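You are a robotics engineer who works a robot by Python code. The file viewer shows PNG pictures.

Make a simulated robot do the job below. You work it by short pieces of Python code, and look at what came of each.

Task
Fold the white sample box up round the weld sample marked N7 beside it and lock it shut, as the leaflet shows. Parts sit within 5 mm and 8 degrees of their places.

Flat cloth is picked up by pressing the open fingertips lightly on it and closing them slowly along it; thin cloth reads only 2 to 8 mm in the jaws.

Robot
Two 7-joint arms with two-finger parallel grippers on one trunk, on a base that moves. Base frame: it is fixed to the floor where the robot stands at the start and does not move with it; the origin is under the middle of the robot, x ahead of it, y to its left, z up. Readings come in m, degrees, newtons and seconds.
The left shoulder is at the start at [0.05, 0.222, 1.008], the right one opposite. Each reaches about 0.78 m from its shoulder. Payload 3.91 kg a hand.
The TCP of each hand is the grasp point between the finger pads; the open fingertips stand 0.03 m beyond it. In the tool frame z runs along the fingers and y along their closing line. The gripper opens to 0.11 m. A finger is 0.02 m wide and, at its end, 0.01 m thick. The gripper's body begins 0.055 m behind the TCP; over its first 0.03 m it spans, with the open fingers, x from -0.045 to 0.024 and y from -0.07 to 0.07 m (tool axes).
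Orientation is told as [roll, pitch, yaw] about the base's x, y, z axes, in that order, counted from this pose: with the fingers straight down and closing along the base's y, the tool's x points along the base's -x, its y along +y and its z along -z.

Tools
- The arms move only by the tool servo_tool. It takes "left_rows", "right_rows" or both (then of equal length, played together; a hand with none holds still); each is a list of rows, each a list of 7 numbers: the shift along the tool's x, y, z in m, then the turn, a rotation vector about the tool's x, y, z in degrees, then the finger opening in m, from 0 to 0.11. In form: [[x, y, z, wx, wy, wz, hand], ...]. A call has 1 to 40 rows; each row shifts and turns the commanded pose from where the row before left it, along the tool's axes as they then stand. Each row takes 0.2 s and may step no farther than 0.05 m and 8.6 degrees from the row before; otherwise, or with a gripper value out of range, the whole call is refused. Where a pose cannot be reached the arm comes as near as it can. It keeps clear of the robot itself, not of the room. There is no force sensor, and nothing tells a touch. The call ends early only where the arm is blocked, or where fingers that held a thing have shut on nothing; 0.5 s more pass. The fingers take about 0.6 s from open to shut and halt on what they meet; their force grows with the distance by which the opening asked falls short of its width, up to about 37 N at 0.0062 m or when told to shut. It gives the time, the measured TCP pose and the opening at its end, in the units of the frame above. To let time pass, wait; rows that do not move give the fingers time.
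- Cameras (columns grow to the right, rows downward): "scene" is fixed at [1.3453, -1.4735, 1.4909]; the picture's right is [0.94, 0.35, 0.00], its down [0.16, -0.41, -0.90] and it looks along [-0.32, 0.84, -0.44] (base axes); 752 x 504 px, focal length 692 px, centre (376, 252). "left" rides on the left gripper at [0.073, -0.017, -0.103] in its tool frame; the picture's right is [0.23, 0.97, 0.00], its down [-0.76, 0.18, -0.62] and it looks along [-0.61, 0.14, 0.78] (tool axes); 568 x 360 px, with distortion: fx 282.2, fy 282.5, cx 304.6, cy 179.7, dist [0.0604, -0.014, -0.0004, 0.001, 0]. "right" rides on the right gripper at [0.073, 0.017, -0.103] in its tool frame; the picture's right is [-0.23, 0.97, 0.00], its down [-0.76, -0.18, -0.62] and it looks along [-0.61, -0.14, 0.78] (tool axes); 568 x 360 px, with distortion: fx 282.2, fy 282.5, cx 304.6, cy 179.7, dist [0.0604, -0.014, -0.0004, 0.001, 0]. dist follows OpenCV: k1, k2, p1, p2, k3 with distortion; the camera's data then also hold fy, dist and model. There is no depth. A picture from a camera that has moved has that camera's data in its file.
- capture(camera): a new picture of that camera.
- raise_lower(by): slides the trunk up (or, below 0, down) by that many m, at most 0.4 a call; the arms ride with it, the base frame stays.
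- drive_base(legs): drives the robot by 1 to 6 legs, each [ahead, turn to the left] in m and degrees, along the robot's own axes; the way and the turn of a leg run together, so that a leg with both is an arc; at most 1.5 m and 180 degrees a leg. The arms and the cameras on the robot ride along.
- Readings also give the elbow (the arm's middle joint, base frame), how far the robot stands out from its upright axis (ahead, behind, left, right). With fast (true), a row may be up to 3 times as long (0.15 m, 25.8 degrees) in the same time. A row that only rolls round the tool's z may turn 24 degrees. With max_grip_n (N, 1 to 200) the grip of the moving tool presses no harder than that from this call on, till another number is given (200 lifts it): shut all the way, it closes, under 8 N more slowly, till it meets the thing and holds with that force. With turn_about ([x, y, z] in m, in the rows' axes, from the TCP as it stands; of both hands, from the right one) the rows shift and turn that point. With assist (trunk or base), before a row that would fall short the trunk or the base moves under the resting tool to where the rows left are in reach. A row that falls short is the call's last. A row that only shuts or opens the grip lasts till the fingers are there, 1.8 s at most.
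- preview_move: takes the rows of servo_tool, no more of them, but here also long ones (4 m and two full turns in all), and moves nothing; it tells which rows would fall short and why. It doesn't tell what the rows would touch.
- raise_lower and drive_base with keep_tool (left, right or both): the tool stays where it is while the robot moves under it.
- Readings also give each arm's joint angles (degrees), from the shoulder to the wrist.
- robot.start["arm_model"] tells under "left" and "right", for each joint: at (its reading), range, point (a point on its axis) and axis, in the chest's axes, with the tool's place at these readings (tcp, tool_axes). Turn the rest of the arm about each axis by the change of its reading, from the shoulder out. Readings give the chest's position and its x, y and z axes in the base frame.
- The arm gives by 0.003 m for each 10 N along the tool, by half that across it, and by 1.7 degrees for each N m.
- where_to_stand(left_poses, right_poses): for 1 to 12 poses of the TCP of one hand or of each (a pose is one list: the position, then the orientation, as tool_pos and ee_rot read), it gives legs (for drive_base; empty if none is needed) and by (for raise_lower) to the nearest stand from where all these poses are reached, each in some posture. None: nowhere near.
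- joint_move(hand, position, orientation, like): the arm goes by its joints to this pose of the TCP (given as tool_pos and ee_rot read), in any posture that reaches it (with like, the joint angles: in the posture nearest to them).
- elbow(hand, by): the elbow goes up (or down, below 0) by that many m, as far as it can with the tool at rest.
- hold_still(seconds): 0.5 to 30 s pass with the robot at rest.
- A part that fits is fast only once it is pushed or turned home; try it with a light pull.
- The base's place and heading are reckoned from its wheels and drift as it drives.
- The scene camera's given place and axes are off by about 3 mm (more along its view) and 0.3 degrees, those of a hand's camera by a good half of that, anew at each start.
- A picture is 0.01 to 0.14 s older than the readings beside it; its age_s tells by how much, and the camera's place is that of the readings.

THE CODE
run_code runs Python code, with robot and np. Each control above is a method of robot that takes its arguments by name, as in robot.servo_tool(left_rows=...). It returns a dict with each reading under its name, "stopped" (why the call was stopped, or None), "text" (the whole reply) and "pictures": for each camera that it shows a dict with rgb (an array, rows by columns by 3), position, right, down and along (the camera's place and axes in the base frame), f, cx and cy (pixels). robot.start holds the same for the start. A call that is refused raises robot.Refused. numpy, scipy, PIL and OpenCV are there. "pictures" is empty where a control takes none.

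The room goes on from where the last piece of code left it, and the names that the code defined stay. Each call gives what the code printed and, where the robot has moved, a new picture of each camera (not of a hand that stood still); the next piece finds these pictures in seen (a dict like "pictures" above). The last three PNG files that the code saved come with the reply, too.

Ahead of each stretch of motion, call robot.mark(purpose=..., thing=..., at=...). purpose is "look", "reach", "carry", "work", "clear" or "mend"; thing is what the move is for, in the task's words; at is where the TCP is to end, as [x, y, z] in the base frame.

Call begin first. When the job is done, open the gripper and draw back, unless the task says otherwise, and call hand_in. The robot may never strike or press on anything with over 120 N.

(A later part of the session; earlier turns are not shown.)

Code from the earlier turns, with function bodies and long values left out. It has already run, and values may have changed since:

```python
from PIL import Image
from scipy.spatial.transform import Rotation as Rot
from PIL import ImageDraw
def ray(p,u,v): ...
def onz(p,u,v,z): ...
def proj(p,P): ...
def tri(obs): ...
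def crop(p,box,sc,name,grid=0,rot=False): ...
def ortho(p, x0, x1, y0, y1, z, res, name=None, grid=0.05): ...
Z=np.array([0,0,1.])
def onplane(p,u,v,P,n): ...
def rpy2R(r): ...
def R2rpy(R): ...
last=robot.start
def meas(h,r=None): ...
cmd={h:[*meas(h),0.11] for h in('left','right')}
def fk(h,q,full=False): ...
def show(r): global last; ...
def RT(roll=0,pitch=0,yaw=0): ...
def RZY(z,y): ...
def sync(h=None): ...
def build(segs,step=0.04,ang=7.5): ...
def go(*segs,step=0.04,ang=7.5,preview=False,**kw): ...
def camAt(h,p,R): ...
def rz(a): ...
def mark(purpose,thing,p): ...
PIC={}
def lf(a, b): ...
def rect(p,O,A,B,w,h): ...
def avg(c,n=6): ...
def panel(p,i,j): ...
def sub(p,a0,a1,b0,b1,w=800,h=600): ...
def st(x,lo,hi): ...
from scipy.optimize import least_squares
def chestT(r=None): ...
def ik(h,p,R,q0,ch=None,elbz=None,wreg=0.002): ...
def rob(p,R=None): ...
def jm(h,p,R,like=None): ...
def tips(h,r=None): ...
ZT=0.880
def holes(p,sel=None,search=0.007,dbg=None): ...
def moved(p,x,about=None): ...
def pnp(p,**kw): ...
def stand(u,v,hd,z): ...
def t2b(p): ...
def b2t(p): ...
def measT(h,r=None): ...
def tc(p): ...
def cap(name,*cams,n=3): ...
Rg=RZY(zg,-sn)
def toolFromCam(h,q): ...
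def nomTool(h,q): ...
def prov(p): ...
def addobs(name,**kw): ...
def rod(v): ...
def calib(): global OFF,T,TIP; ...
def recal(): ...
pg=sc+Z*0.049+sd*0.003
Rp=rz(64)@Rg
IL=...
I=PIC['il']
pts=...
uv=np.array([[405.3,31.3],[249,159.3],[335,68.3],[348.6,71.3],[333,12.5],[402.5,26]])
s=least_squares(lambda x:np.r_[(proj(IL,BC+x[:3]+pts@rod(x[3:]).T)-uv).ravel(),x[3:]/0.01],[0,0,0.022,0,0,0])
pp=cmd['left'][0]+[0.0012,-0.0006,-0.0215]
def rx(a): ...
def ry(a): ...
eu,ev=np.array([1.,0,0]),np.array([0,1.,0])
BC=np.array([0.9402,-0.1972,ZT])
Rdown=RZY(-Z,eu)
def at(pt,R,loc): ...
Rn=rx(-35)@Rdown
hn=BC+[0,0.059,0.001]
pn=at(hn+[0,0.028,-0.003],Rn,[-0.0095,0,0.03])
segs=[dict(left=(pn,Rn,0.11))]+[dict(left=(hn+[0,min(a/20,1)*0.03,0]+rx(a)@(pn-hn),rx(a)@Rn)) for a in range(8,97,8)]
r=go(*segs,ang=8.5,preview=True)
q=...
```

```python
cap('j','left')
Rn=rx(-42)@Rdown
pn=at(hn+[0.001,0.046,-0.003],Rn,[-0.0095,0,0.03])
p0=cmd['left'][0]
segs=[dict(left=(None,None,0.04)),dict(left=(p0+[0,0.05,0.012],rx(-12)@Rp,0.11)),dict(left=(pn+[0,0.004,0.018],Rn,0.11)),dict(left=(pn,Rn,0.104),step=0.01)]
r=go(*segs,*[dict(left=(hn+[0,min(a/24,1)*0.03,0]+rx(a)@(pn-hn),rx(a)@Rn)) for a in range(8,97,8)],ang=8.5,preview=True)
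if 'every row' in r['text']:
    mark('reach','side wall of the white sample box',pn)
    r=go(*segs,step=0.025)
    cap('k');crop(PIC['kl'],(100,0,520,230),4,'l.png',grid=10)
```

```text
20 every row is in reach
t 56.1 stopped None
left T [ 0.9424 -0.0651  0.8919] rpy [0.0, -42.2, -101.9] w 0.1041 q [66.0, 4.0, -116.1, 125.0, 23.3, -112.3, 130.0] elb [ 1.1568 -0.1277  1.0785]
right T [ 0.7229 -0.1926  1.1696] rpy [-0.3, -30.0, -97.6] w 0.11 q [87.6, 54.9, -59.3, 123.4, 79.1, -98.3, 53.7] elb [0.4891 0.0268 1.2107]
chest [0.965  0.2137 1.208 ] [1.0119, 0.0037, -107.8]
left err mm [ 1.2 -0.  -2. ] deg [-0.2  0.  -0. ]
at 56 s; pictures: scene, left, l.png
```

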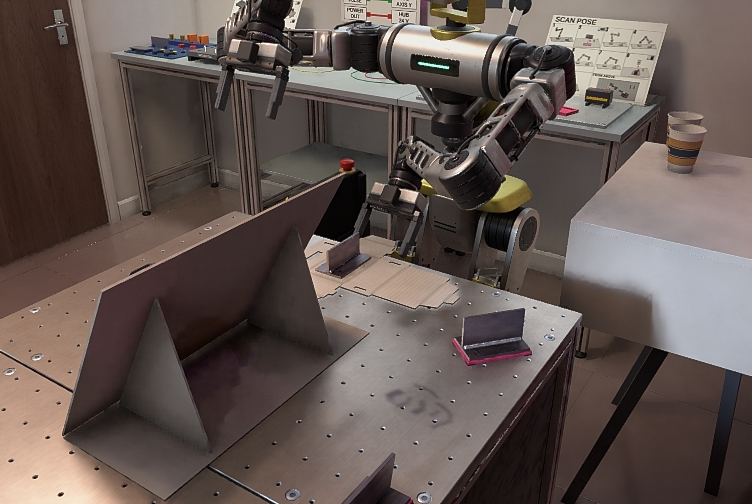

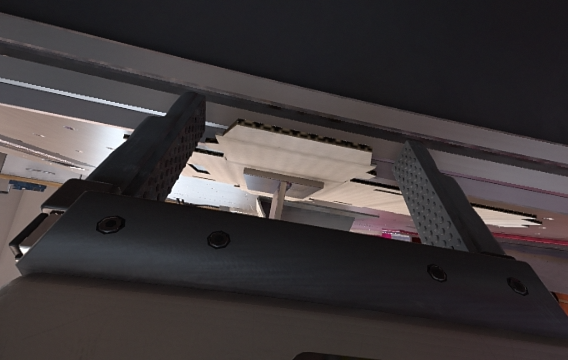

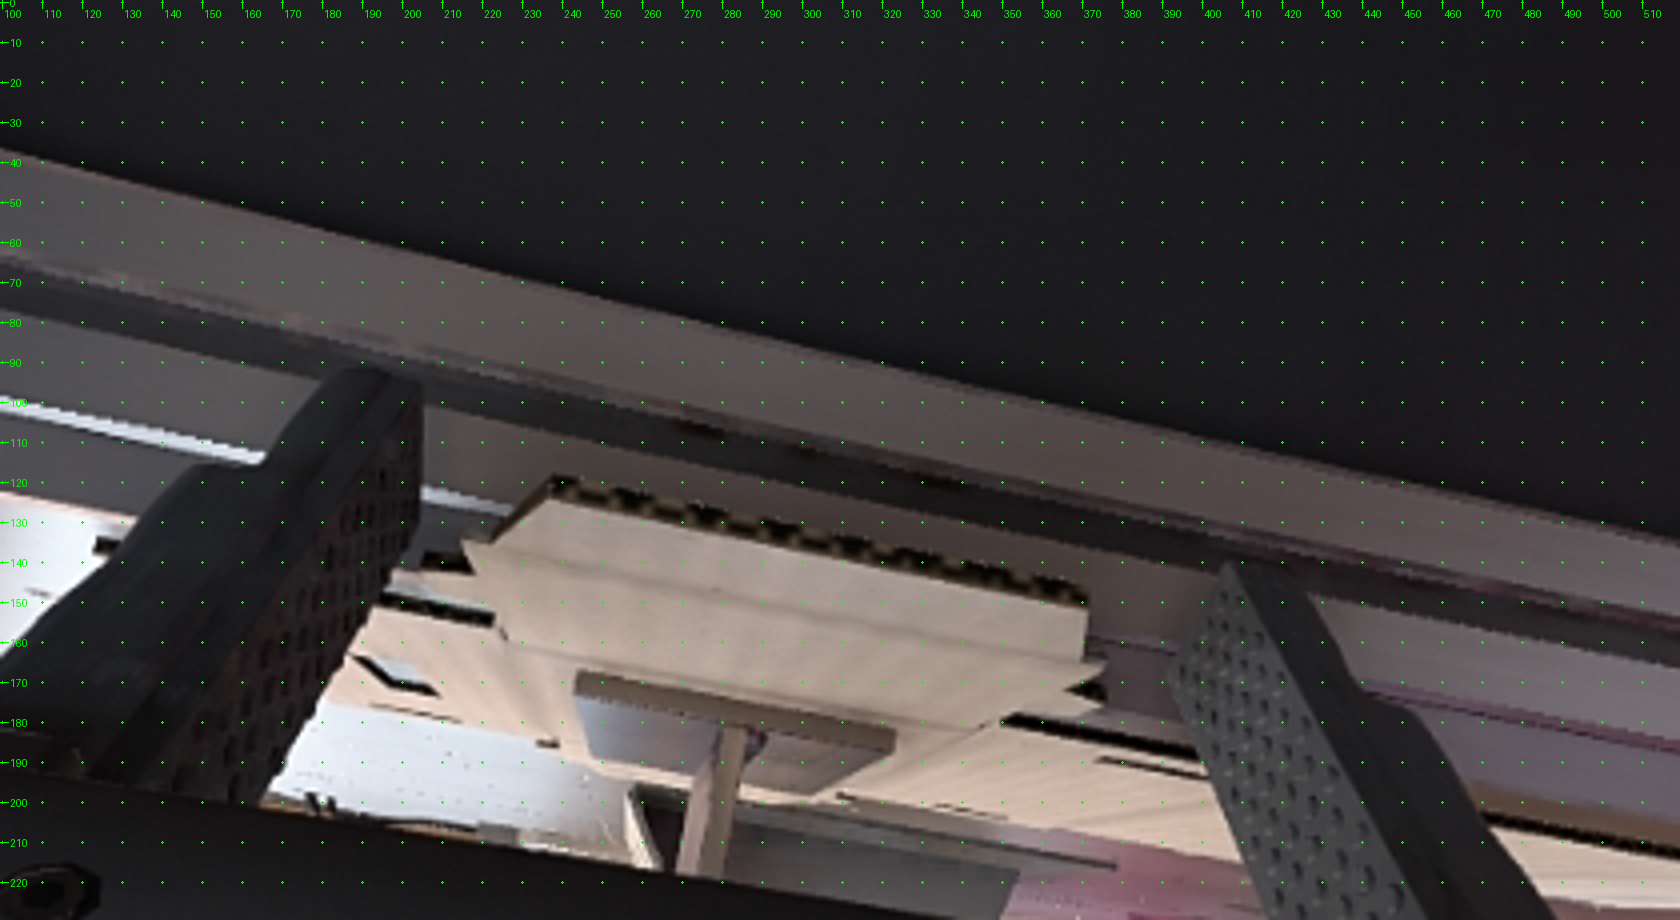

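```python
TH=2.6
HS,HF,WS,WD,WF,WB,LL,LT,LG=58.9,43.0,58.0,25.5,60.0,62.0,88.0,31.5,16.5
def mirror(h): return h+[(-a,b) for a,b in h[::-1]]
def rectp(a0,a1,b0,b1): return [(a0,b0),(a1,b0),(a1,b1),(a0,b1)]
side=[mirror([(41.7,0),(41.7,27.5),(49.7,30.3),(49.7,42.5),(41.7,45),(41.7,WS)])];dust=[mirror([(39,0),(29.3,WD)])]
slots=[rectp(55.2,62.2,23.3,47.3),rectp(-62.2,-55.2,23.3,47.3)]
# name:(parent, outward direction (deg) or None, hinge distance, polygons (along hinge, outward))
PAN=dict(near=('base',90,HS,side),far=('base',-90,HS,side),dn=('near',None,WS,dust),df=('far',None,WS,dust),
 front=('base',180,HF,[rectp(-71,71,0,WF),rectp(-21.2,21.2,22.5,34.8)]+slots),back=('base',0,HF,[rectp(-71,71,0,WB)]+slots),
 lid=('back',None,WB,[rectp(-63,63,0,LL)]),tuck=('lid',None,LL,[mirror([(47.5,0),(41,LT)])]),tongue=('tuck',None,LT,[mirror([(17,0),(14,LG)])]))
BOX=dict(u=BC[0],v=BC[1],yaw=0.,**{k:0. for k in PAN})
def frames(b):
    F={};O=np.array([b['u'],b['v'],ZT+TH/2000+b.get('z',0)])
    for k,(par,d,L,_) in PAN.items():
        o,R=(O,rz(b['yaw']+d-90)) if par=='base' else F[par]
        F[k]=(o+R@[0,L/1000,0],R@rx(b[k]))   # x along hinge, y outward, z to the inner face
    F['base']=(O,rz(b['yaw']));return F
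def bp(k,a,h,n=0,b=None):
    o,R=frames(b or BOX)[k];return o+R@np.array([a,h,n])/1000
def edges(b,faces=(1,)):
    F=frames(b);E=[]
    for k in PAN:
        o,R=F[k]
        for poly in PAN[k][3]:
            for s in faces:
                P=[o+R@np.array([a,h,s*TH/2])/1000 for a,h in poly]
                E+=[(k,P[i],P[(i+1)%len(P)]) for i in range(len(P))]
    o,R=F['base']
    for P in([(-30,-50,5.3),(30,-50,5.3),(30,50,5.3),(-30,50,5.3)],[(0,-50,5.3),(0,-50,50.3),(0,50,50.3),(0,50,5.3)]):
        P=[o+R@np.array(x)/1000 for x in P];E+=[('s',P[i],P[(i+1)%4]) for i in range(4)]
    return E
def over(p,box,sc,name=None,b=None,faces=(1,),grid=10,skip=()):
    im=crop(p,box,sc,'/tmp/_.jpg',grid=grid);d=ImageDraw.Draw(im)
    for k,A,B in edges(b or BOX,faces):
        if k in skip: continue
        P=A+np.linspace(0,1,9)[:,None]*(B-A);D=P-p['position'];ok=D@p['along']/np.linalg.norm(D,axis=1)>0.55
        if ok.sum()<2: continue
        uv=(proj(p,P[ok])-box[:2]+0.5)*sc
        d.line([tuple(x) for x in uv],fill=(0,255,255) if k=='s' else (255,0,0),width=1)
    if name: im.save(name)
    return im
over(PIC['kl'],(170,100,420,220),6,'l.png');over(PIC['jl'],(100,0,560,230),3.5,'j.png');over(PIC['ks'],(290,190,470,320),8,'s.png')
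```

```text
at 56 s; pictures: l.png, j.png, s.png
```

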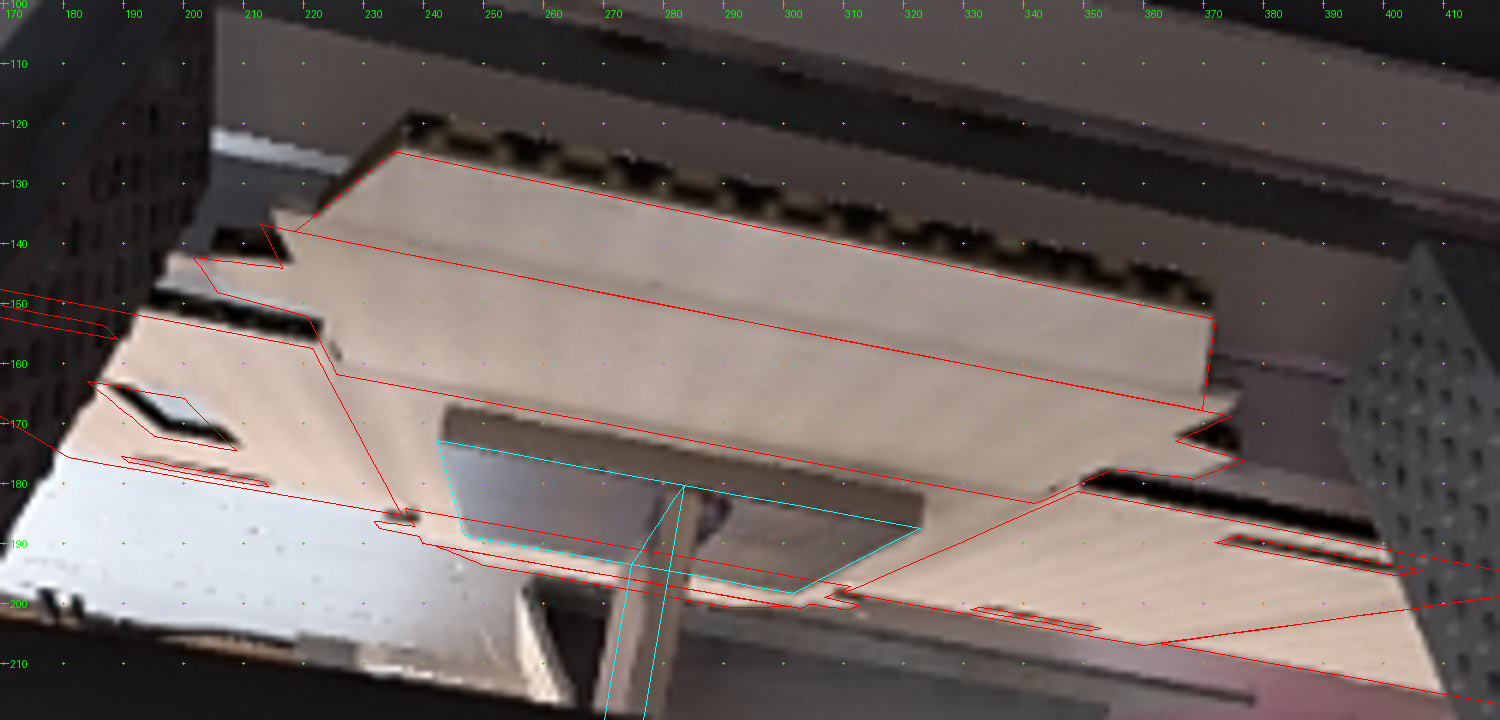

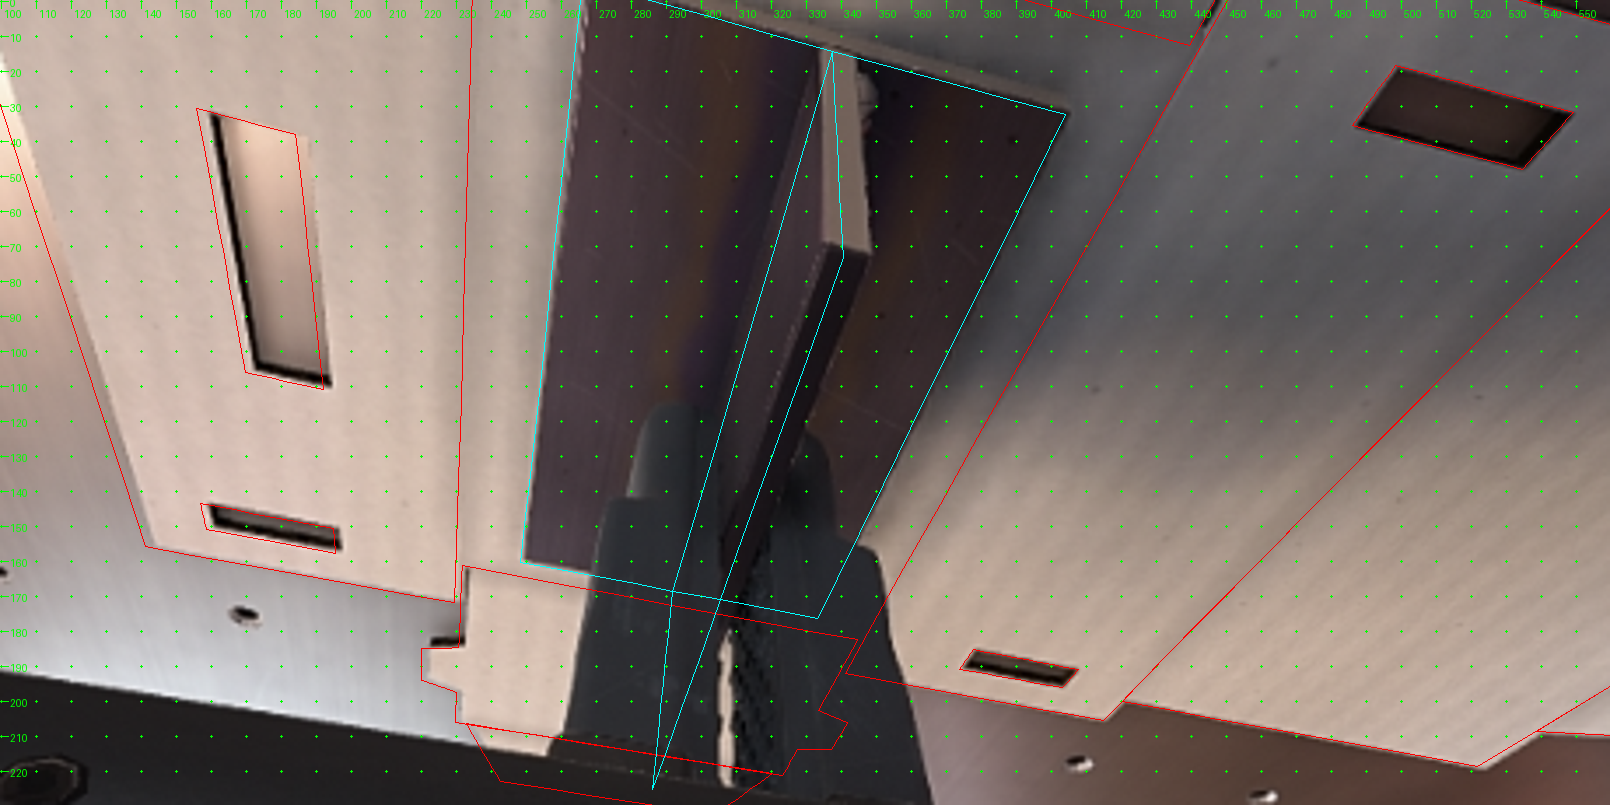

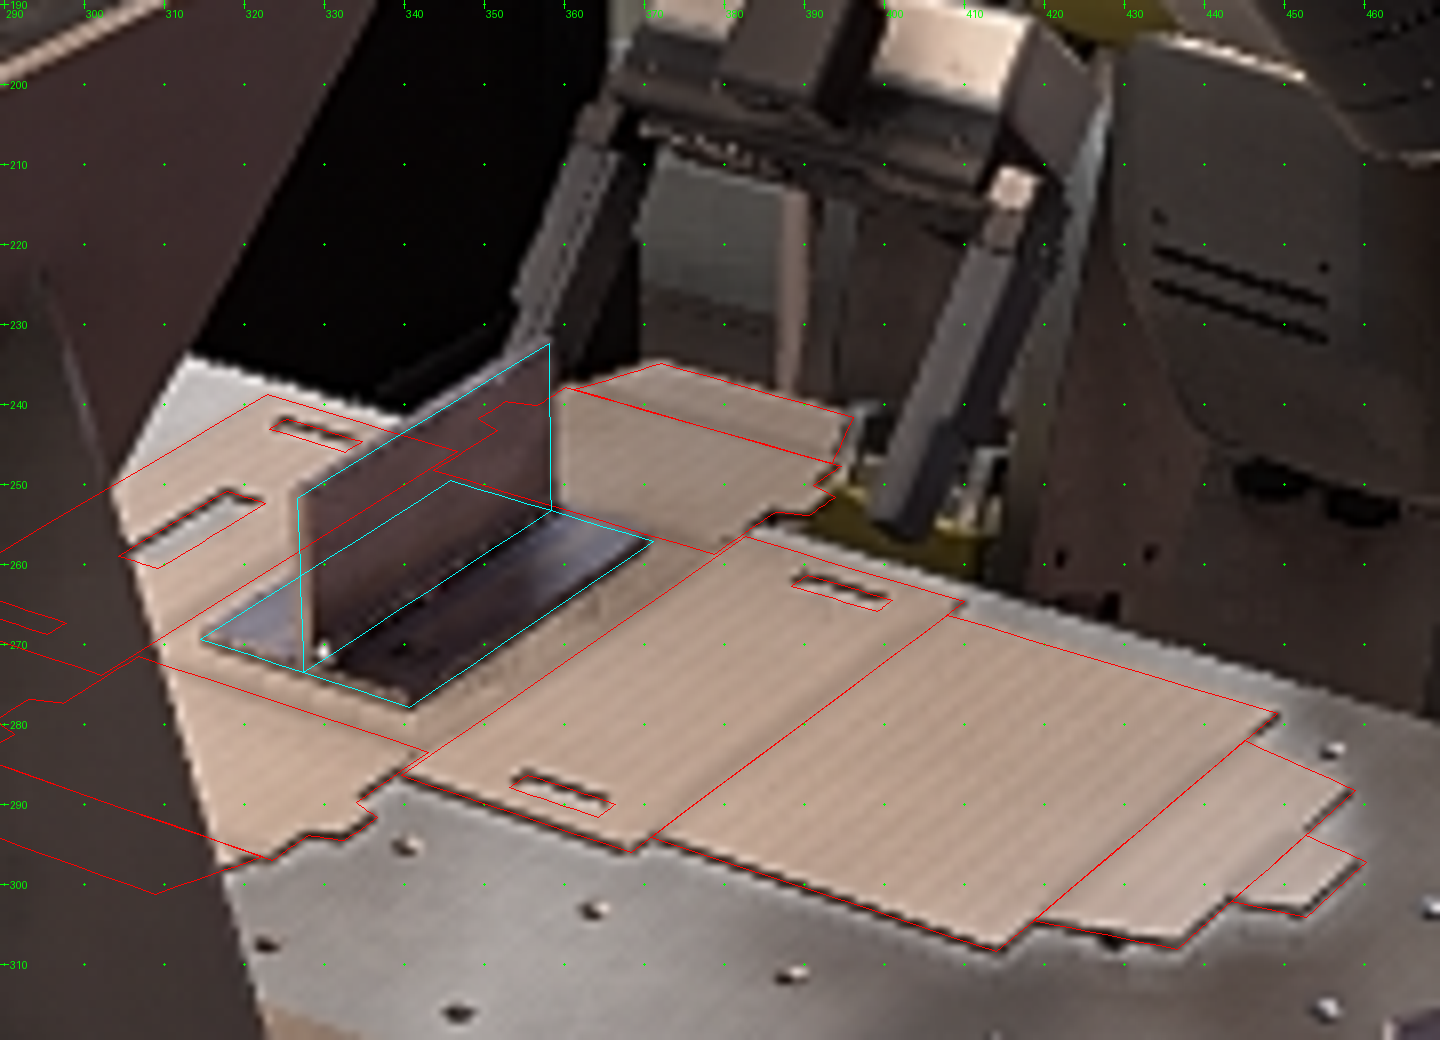

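```python
cmd['left'][0]=cmd['left'][0]+[0,0,-0.0013]
pn=cmd['left'][0]+[-0.0012,0,0.001]
mark('reach','side wall of the white sample box',pn)
r=go(dict(left=(pn,None,0.095)),dict(left=(None,None,0.07)),max_grip_n=10)
if 0.078<last['left_gripper_width']<0.087:
    hn=bp('near',0,0)
    sm=lambda x:(lambda y:y*y*(3-2*y))(min(max(x,0),1))
    angs=[2,5,9,14,19,24,30,36,42,48,54,60,66,72,78,84,89,93,96]
    segs=[dict(left=(hn+[0,sm((i+1)/6)*0.03,0]+rx(a)@(pn-hn),rx(a)@Rn)) for i,a in enumerate(angs)]
    mark('work','side wall of the white sample box',segs[-1]['left'][0])
    r=go(*segs)
    BOX['v']+=0.03;BOX['near']=96
cap('m');over(PIC['ml'],(100,0,520,230),3.5,'l.png');over(PIC['ms'],(290,180,470,310),8,'s.png')
```

```text
t 58.2 stopped None
left T [ 0.9404 -0.0637  0.8934] rpy [0.0, -42.0, -102.0] w 0.0812 q [65.9, 3.7, -115.7, 124.9, 23.5, -112.6, 129.9] elb [ 1.1546 -0.1256  1.0758]
right T [ 0.7229 -0.1926  1.1697] rpy [-0.3, -30.0, -97.6] w 0.11 q [87.6, 54.9, -59.3, 123.4, 79.1, -98.3, 53.7] elb [0.4891 0.0268 1.2107]
chest [0.965  0.2137 1.208 ] [1.0119, 0.0037, -107.8]
left err mm [ 0.4  1.4 -0.2] deg [-0.   0.  -0.1]
t 62.5 stopped None
left T [ 0.9396 -0.1273  0.9531] rpy [-0.3, 53.7, -101.9] w 0.0812 q [68.8, 10.6, -84.1, 68.6, 119.2, -106.8, 69.0] elb [ 1.1886 -0.1362  1.1034]
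right T [ 0.7229 -0.1926  1.1697] rpy [-0.3, -30.0, -97.6] w 0.11 q [87.6, 54.9, -59.3, 123.3, 79.2, -98.4, 53.7] elb [0.4865 0.0267 1.2098]
chest [0.9651 0.2138 1.2075] [1.0119, 0.0037, -107.8]
left err mm [-0.4  0.9  0.2] deg [-0.3  0.2  0.2]
at 62 s; pictures: scene, left, l.png, s.png
```

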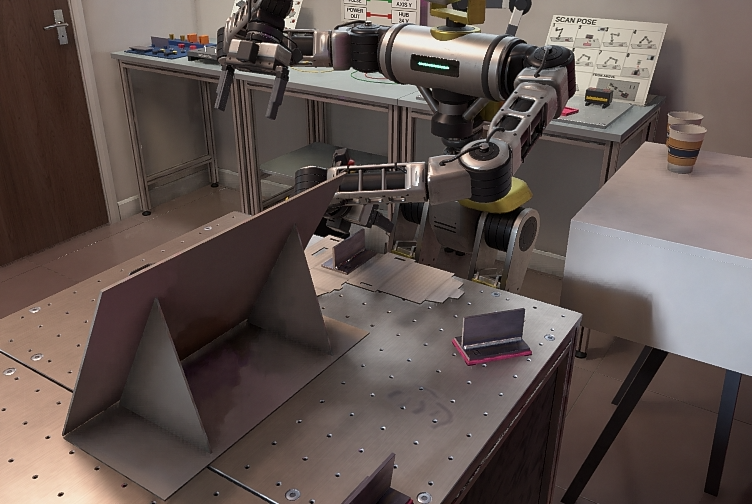

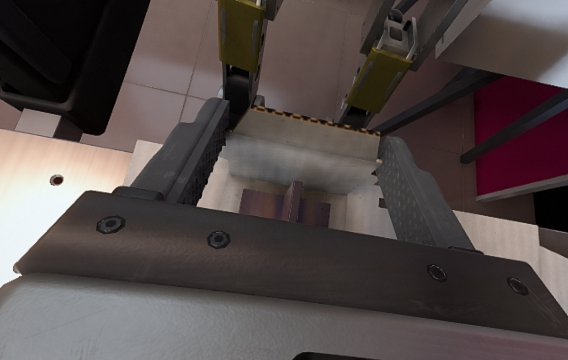

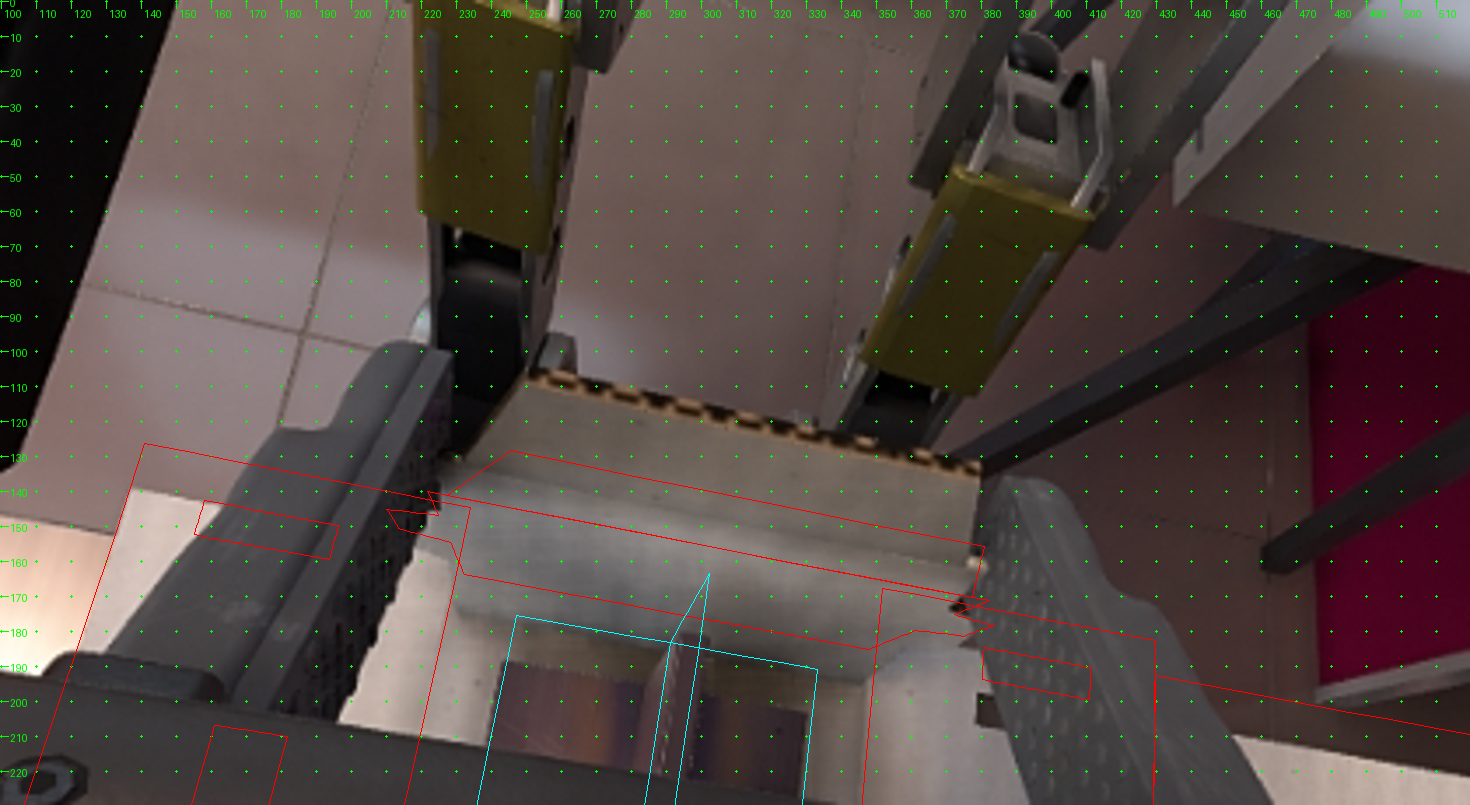

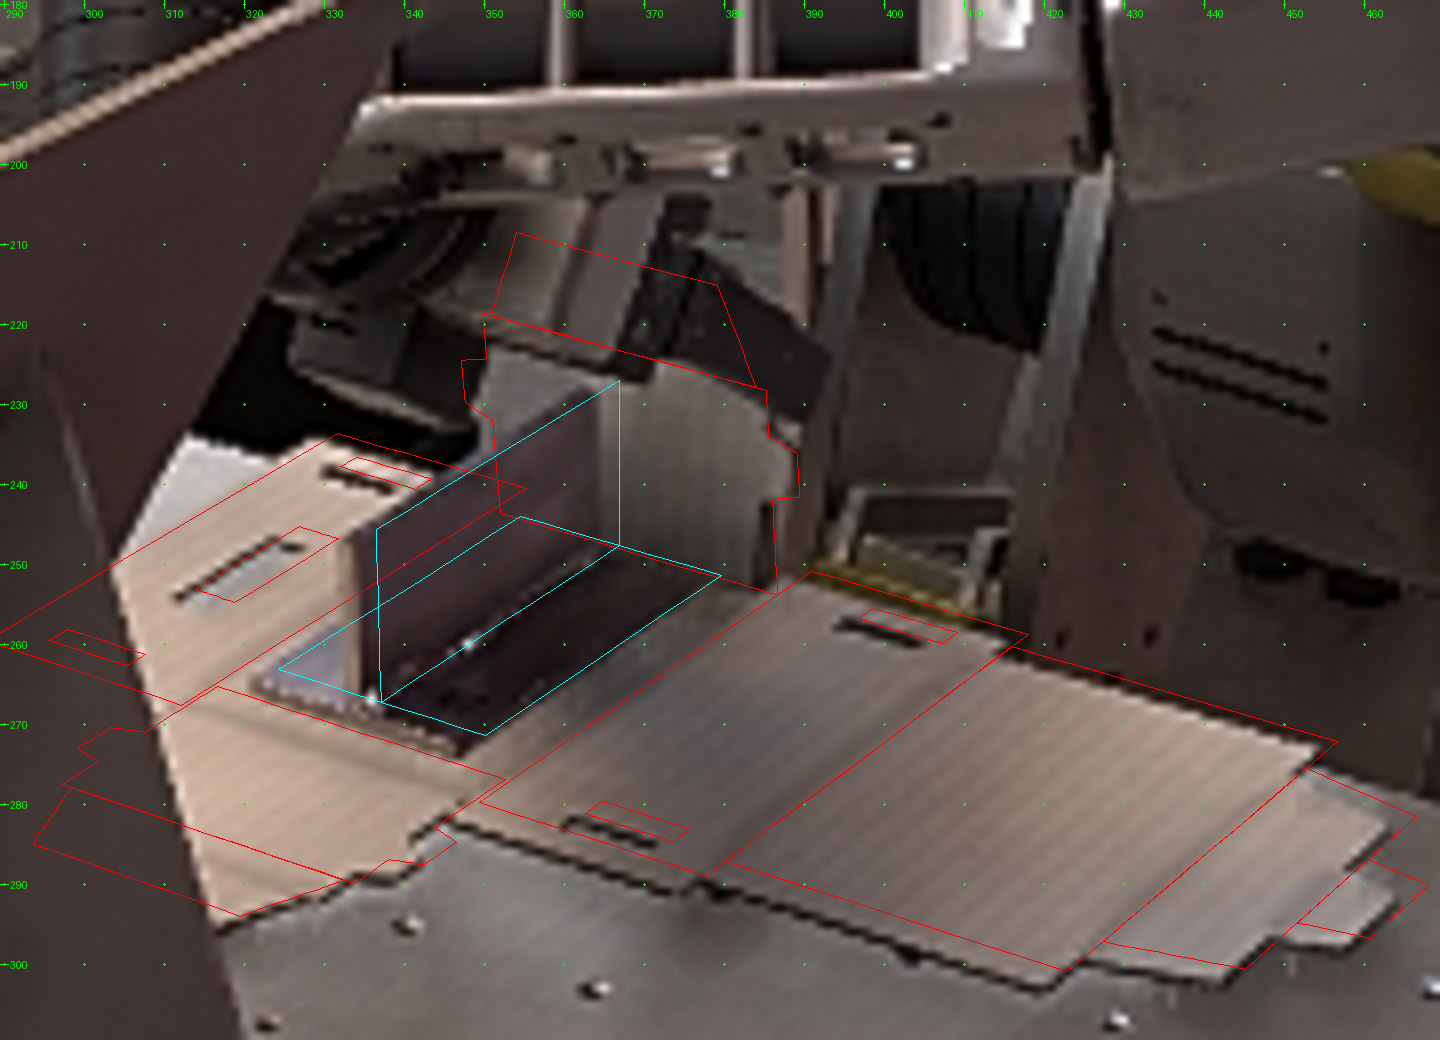

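```python
def fit(obs,keys,apply=True,b0=None):
    "obs: (pic,panel,a,h,n,u,v)"
    b0=dict(b0 or BOX);scl=np.array([0.001 if k in'uvz' else 1 for k in keys])
    def mk(x):
        b=dict(b0)
        for k,d,s in zip(keys,x,scl): b[k]=b0.get(k,0)+d*s
        return b
    def f(x):
        b=mk(x);return np.r_[np.concatenate([proj(o[0],bp(*o[1:5],b=b))[0]-o[5:7] for o in obs]),x*0.005]
    s=least_squares(f,np.zeros(len(keys)));b=mk(s.x)
    print({k:round(float(b[k]),4 if k in'uvz' else 1) for k in keys},'res',s.fun[:2*len(obs)].round(1))
    if apply: BOX.update(b)
    return b
m=PIC['ml'];s_=PIC['ms']
fit([(m,'front',71,60,1.3,137,139),(m,'base',-30,50,5.3,242,188),(m,'base',30,50,5.3,330,203.5),(m,'base',0,50,50.3,298,181),(m,'near',-41.7,59,1.3,226,130),(m,'near',41.7,59,1.3,380,159.5),(m,'dn',-29.3,WD,1.3,250,108.5),(m,'dn',29.3,WD,1.3,380,136),(s_,'lid',63,88,1.3,419.5,302.5),(s_,'back',71,62,1.3,374.5,291)],['u','v','yaw','near','dn'])
over(PIC['ml'],(120,80,440,230),5,'l.png')
```

```text
{'u': 0.9396, 'v': -0.1767, 'yaw': -0.1, 'near': 81.1, 'dn': 6.7} res [-1.1  0.1  1.5  0.8  0.9  0.6  0.8 -0.7 -2.9 -1.9  2.8  1.  -1.6 -0.6
  1.   0.3  0.3  0.8 -0.   0.2]
at 62 s; pictures: l.png
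```

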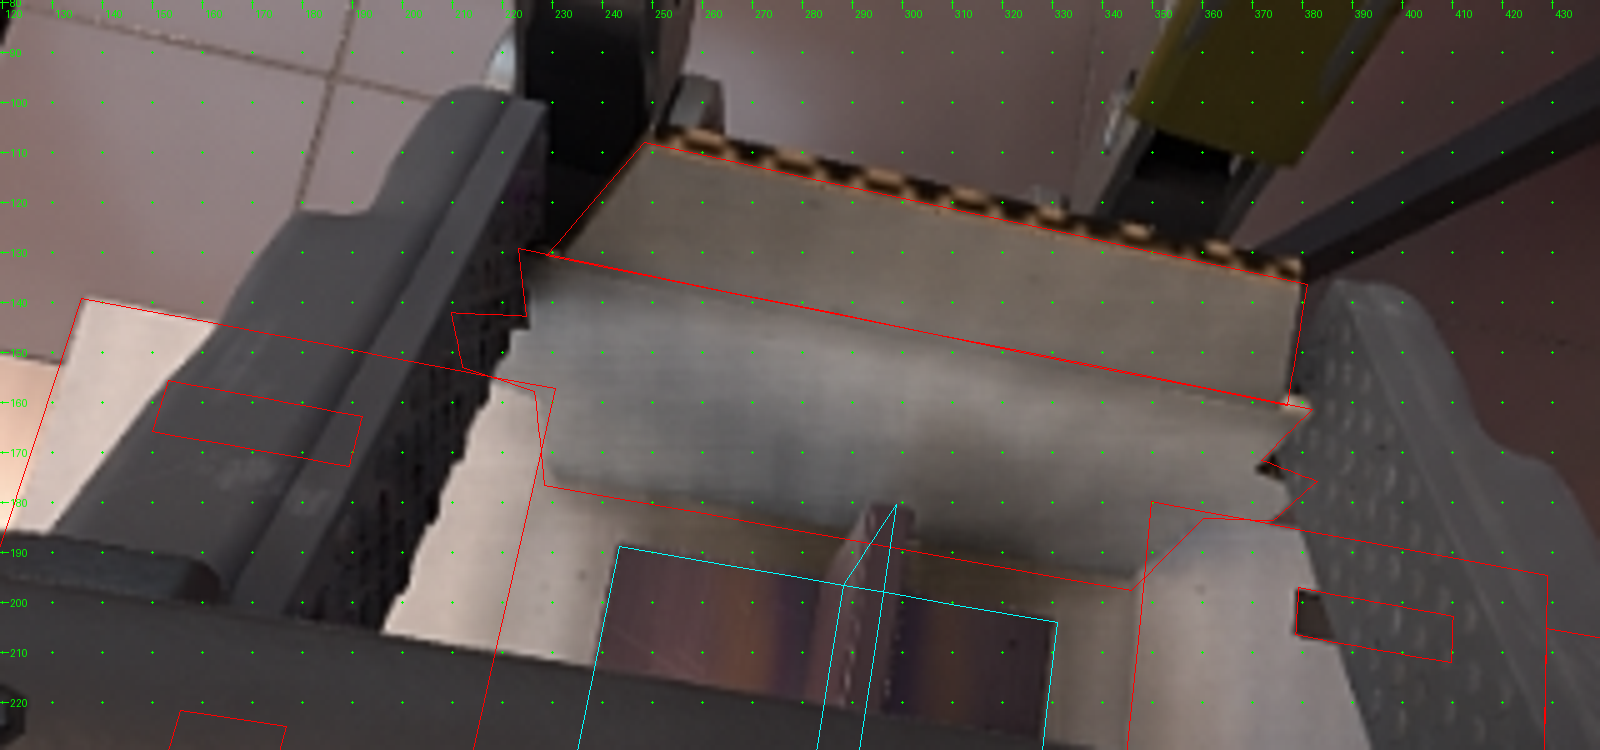

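```python
p1=np.array([0.9396,-0.20,1.0]);R1=rx(32)@Rdown
mark('reach','far side wall of the white sample box',bp('far',0,40)+[0,0,0.03])
r=go(dict(left=(None,None,0.11)),dict(left=(p1,R1)),step=0.03)
cap('n');over(PIC['nl'],(100,0,520,230),3.5,'l.png');over(PIC['ns'],(290,180,470,310),8,'s.png')
```

```text
t 64.9 stopped None
left T [ 0.9396 -0.1959  0.9986] rpy [0.0, 32.0, -101.8] w 0.1099 q [79.6, 11.0, -82.6, 69.5, 108.1, -104.8, 68.0] elb [ 1.1904 -0.1519  1.1579]
right T [ 0.7229 -0.1926  1.1697] rpy [-0.3, -30.0, -97.6] w 0.11 q [87.6, 54.9, -59.3, 123.3, 79.2, -98.3, 53.7] elb [0.4865 0.0267 1.2098]
chest [0.965  0.2137 1.2075] [1.0119, 0.0037, -107.8]
left err mm [-0.   4.1 -1.4] deg [-0.   0.   0.1]
at 65 s; pictures: scene, left, l.png, s.png
```

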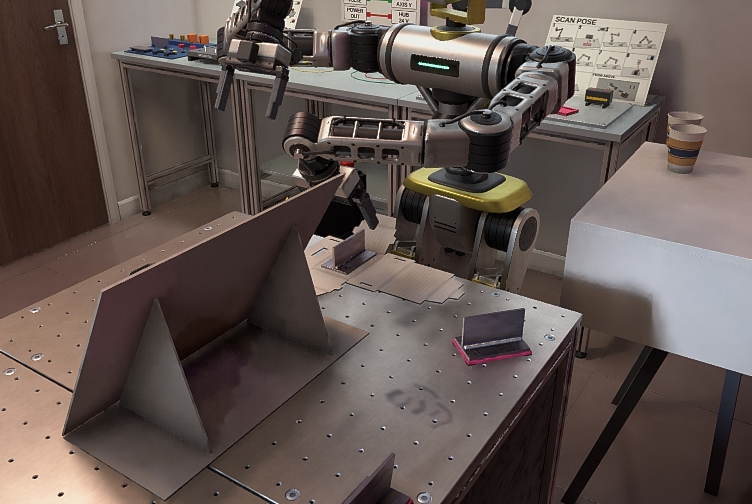

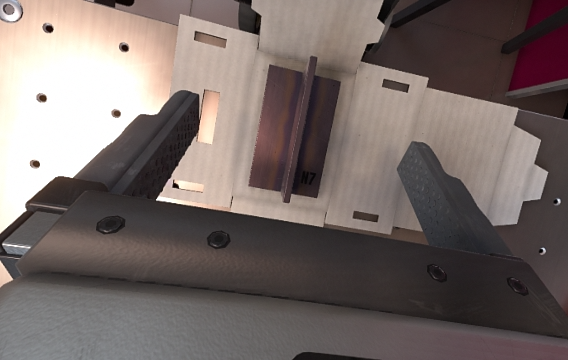

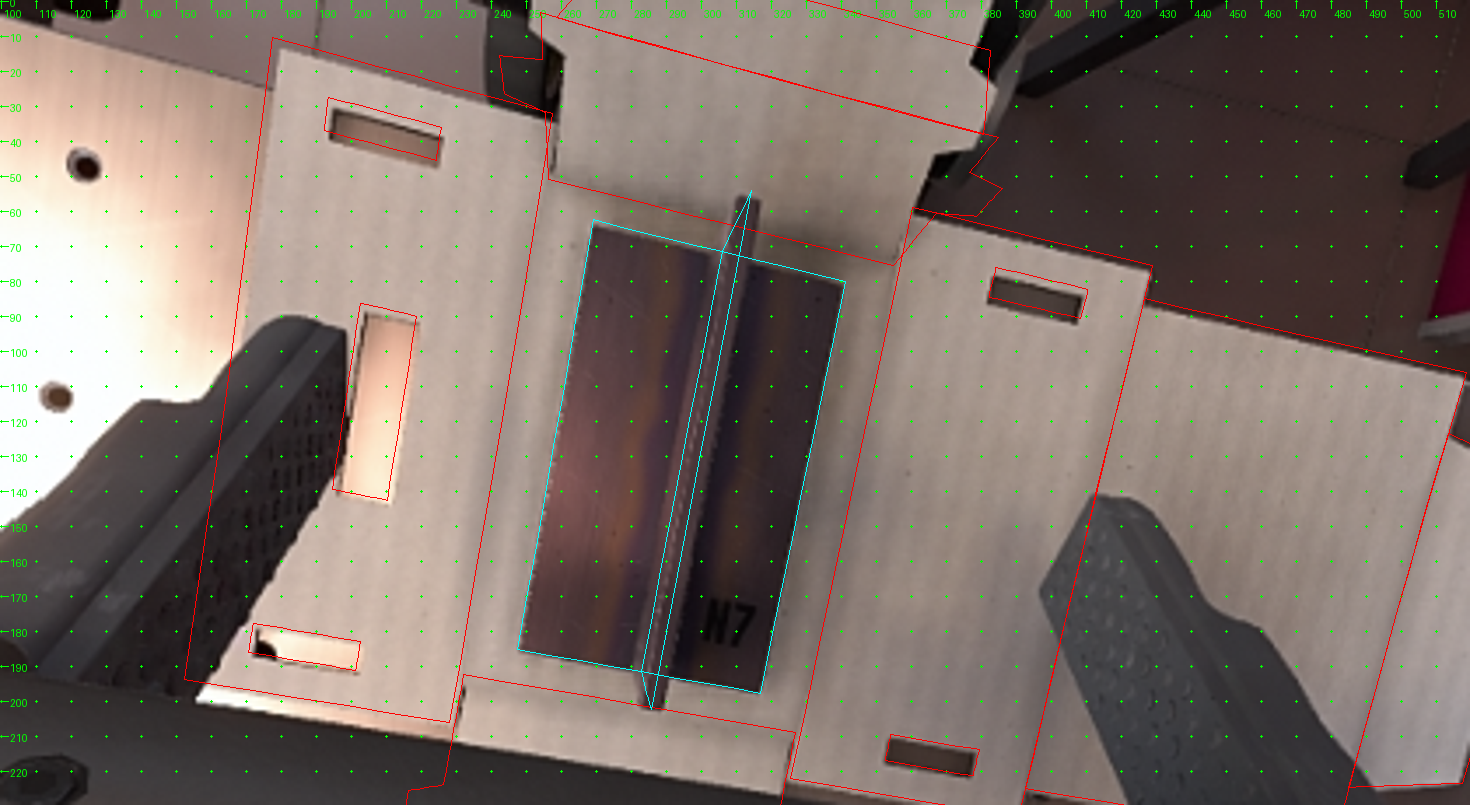

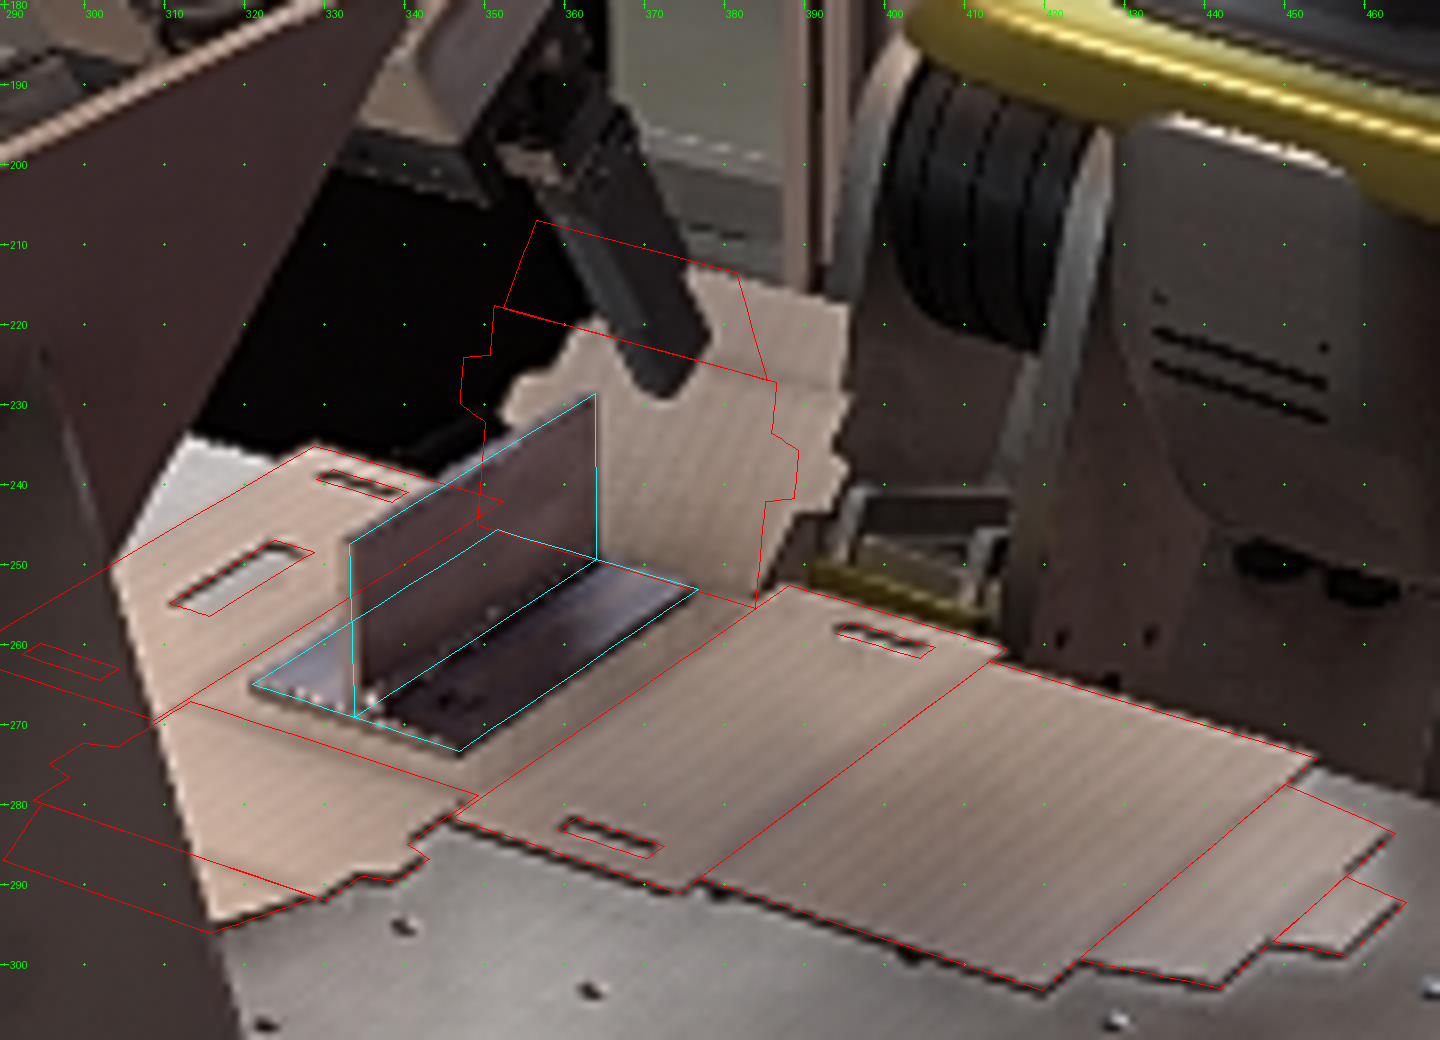

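```python
m=PIC['nl'];s_=PIC['ns']
BOX['v']=-0.1778
fit([(s_,'near',41.7,58,1.3,395.7,228.5),(s_,'dn',29.3,WD,1.3,395.3,217.3),(m,'near',49.7,42.5,1.3,384.5,25),(m,'near',49.7,30.3,1.3,378,41.5),(m,'near',-49.7,30.3,1.3,250,7.5),(m,'near',41.7,27.5,1.3,365.5,43.7)],['near','dn'])
r=robot.hold_still(seconds=3);last=r;cap('o','left')
print(np.abs(PIC['ol']['rgb'][:60,240:400].astype(int)-PIC['nl']['rgb'][:60,240:400]).max())
a=over(PIC['nl'],(230,0,400,80),8);b=over(PIC['ol'],(230,0,400,80),8)
Image.fromarray(np.vstack([np.array(a),np.array(b)])).save('l.png')
print(measT('left'))
```

```text
{'near': 43.6, 'dn': -5.3} res [-0.3  0.8  0.3 -0.2  2.4 -0.2  1.6  0.3 -1.5 -1.2  2.6 -0.7]
55
(array([ 0.9395, -0.1962,  0.9985]), array([[-0.0025,  1.    , -0.0021],
       [ 0.8483,  0.0032,  0.5295],
       [ 0.5295, -0.0005, -0.8483]]))
at 68 s; pictures: scene, l.png
```

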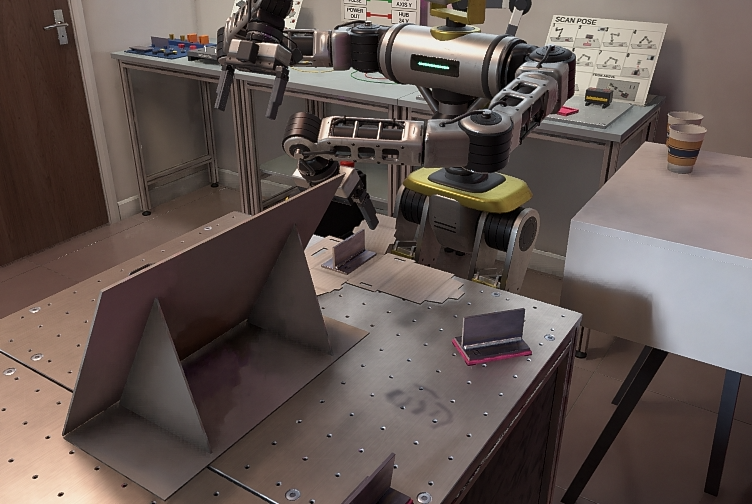

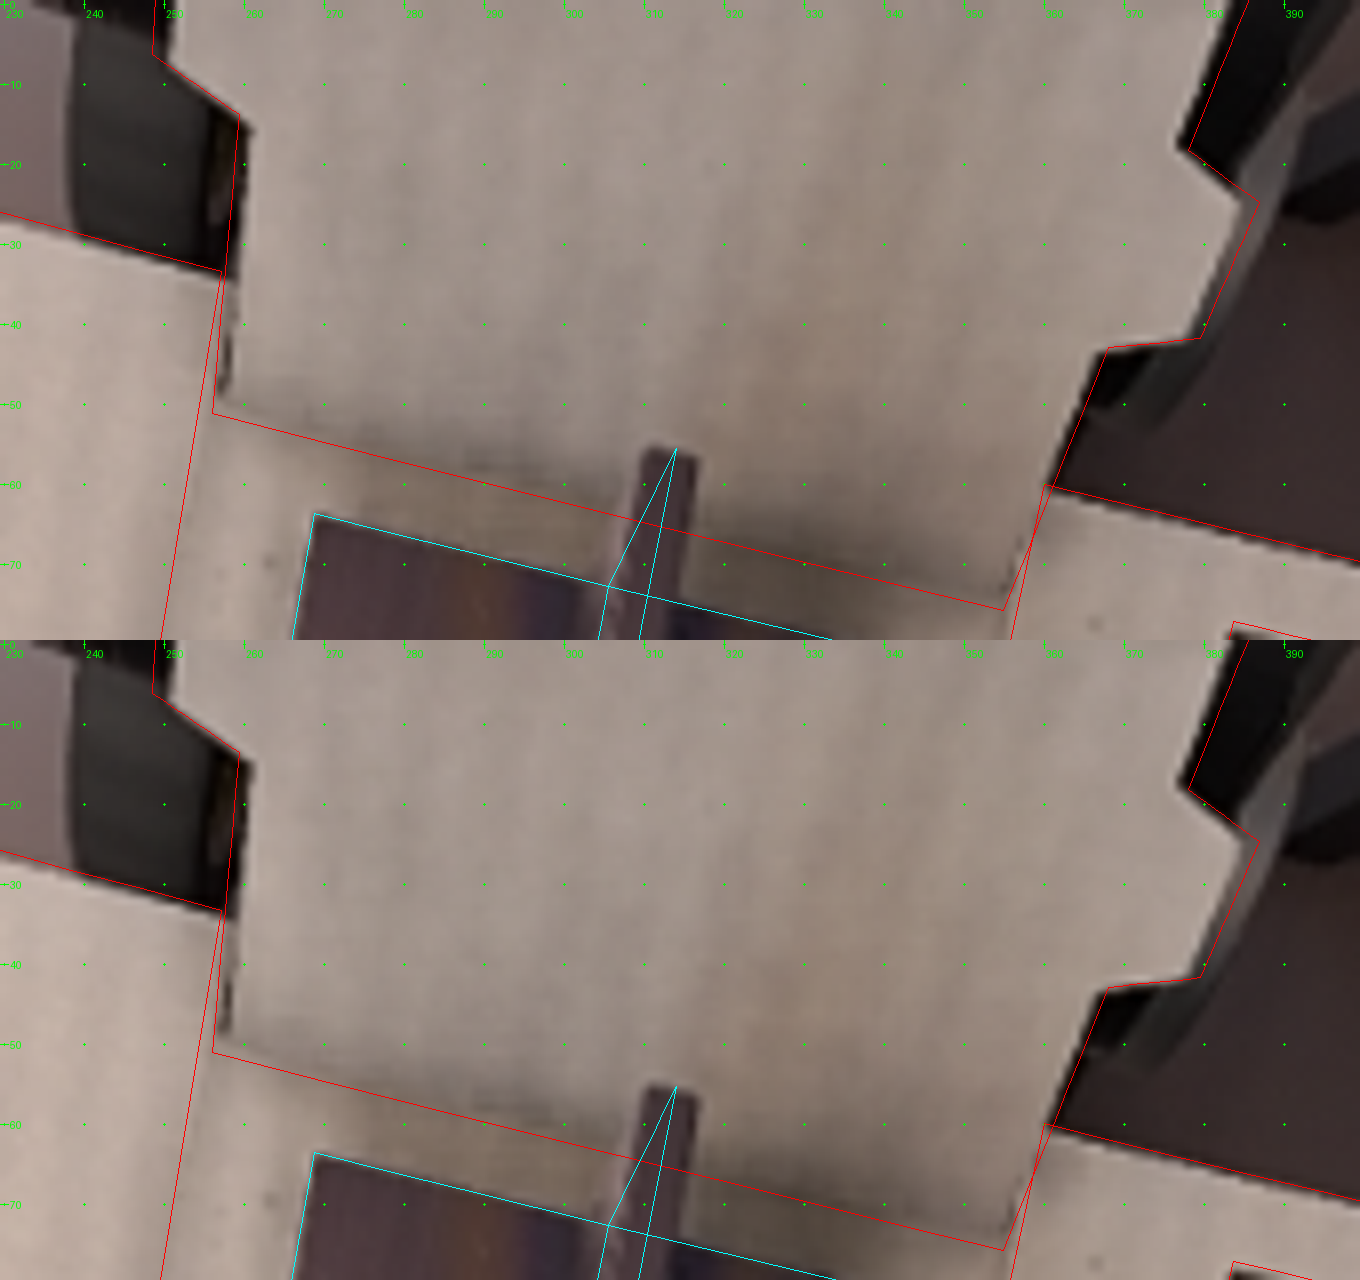

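```python
BOX.update(u=0.9398,v=-0.1775,yaw=0,dn=-2)
pf=bp('far',0,57.5);pf[2]=ZT+TIP
segs=[dict(left=(pf+[0,0.02,0.05],rx(8)@Rdown,0.11)),dict(left=(pf+[0,0,0.007],Rdown,0.1),step=0.02)]
r=go(*segs,preview=True)
if 'every row' in r['text']:
    mark('reach','far side wall of the white sample box',pf)
    r=go(*segs,step=0.03)
    cap('p');PL,_,_=pnp(PIC['pl']);print(toolFromCam('left',PL)[0],nomTool('left',PIC['pl'])[0],cmd['left'][0])
    over(PIC['pl'],(100,0,520,230),3.5,'l.png')
```

```text
7 every row is in reach
t 69.9 stopped None
left T [ 0.9383 -0.2931  0.9168] rpy [0.1, 0.1, -101.8] w 0.1016 q [79.2, 10.6, -92.6, 68.0, 81.8, -81.8, 64.1] elb [ 1.1878 -0.1512  1.1488]
right T [ 0.7229 -0.1926  1.1697] rpy [-0.3, -30.0, -97.6] w 0.11 q [87.7, 54.8, -59.2, 123.3, 79.2, -98.4, 53.7] elb [0.4865 0.0267 1.2098]
chest [0.9653 0.2126 1.206 ] [1.0119, 0.0037, -107.8]
left err mm [-1.5  0.8  0. ] deg [ 0.1 -0.1  0.1]
holes 7 shift mm [-1.   1.3 -0. ] deg [-0.08  0.31 -0.01] rms px 0.23
[ 0.9384 -0.2926  0.9168] [ 0.9388 -0.2934  0.9174] [ 0.9398 -0.2939  0.9168]
at 70 s; pictures: scene, left, l.png
```

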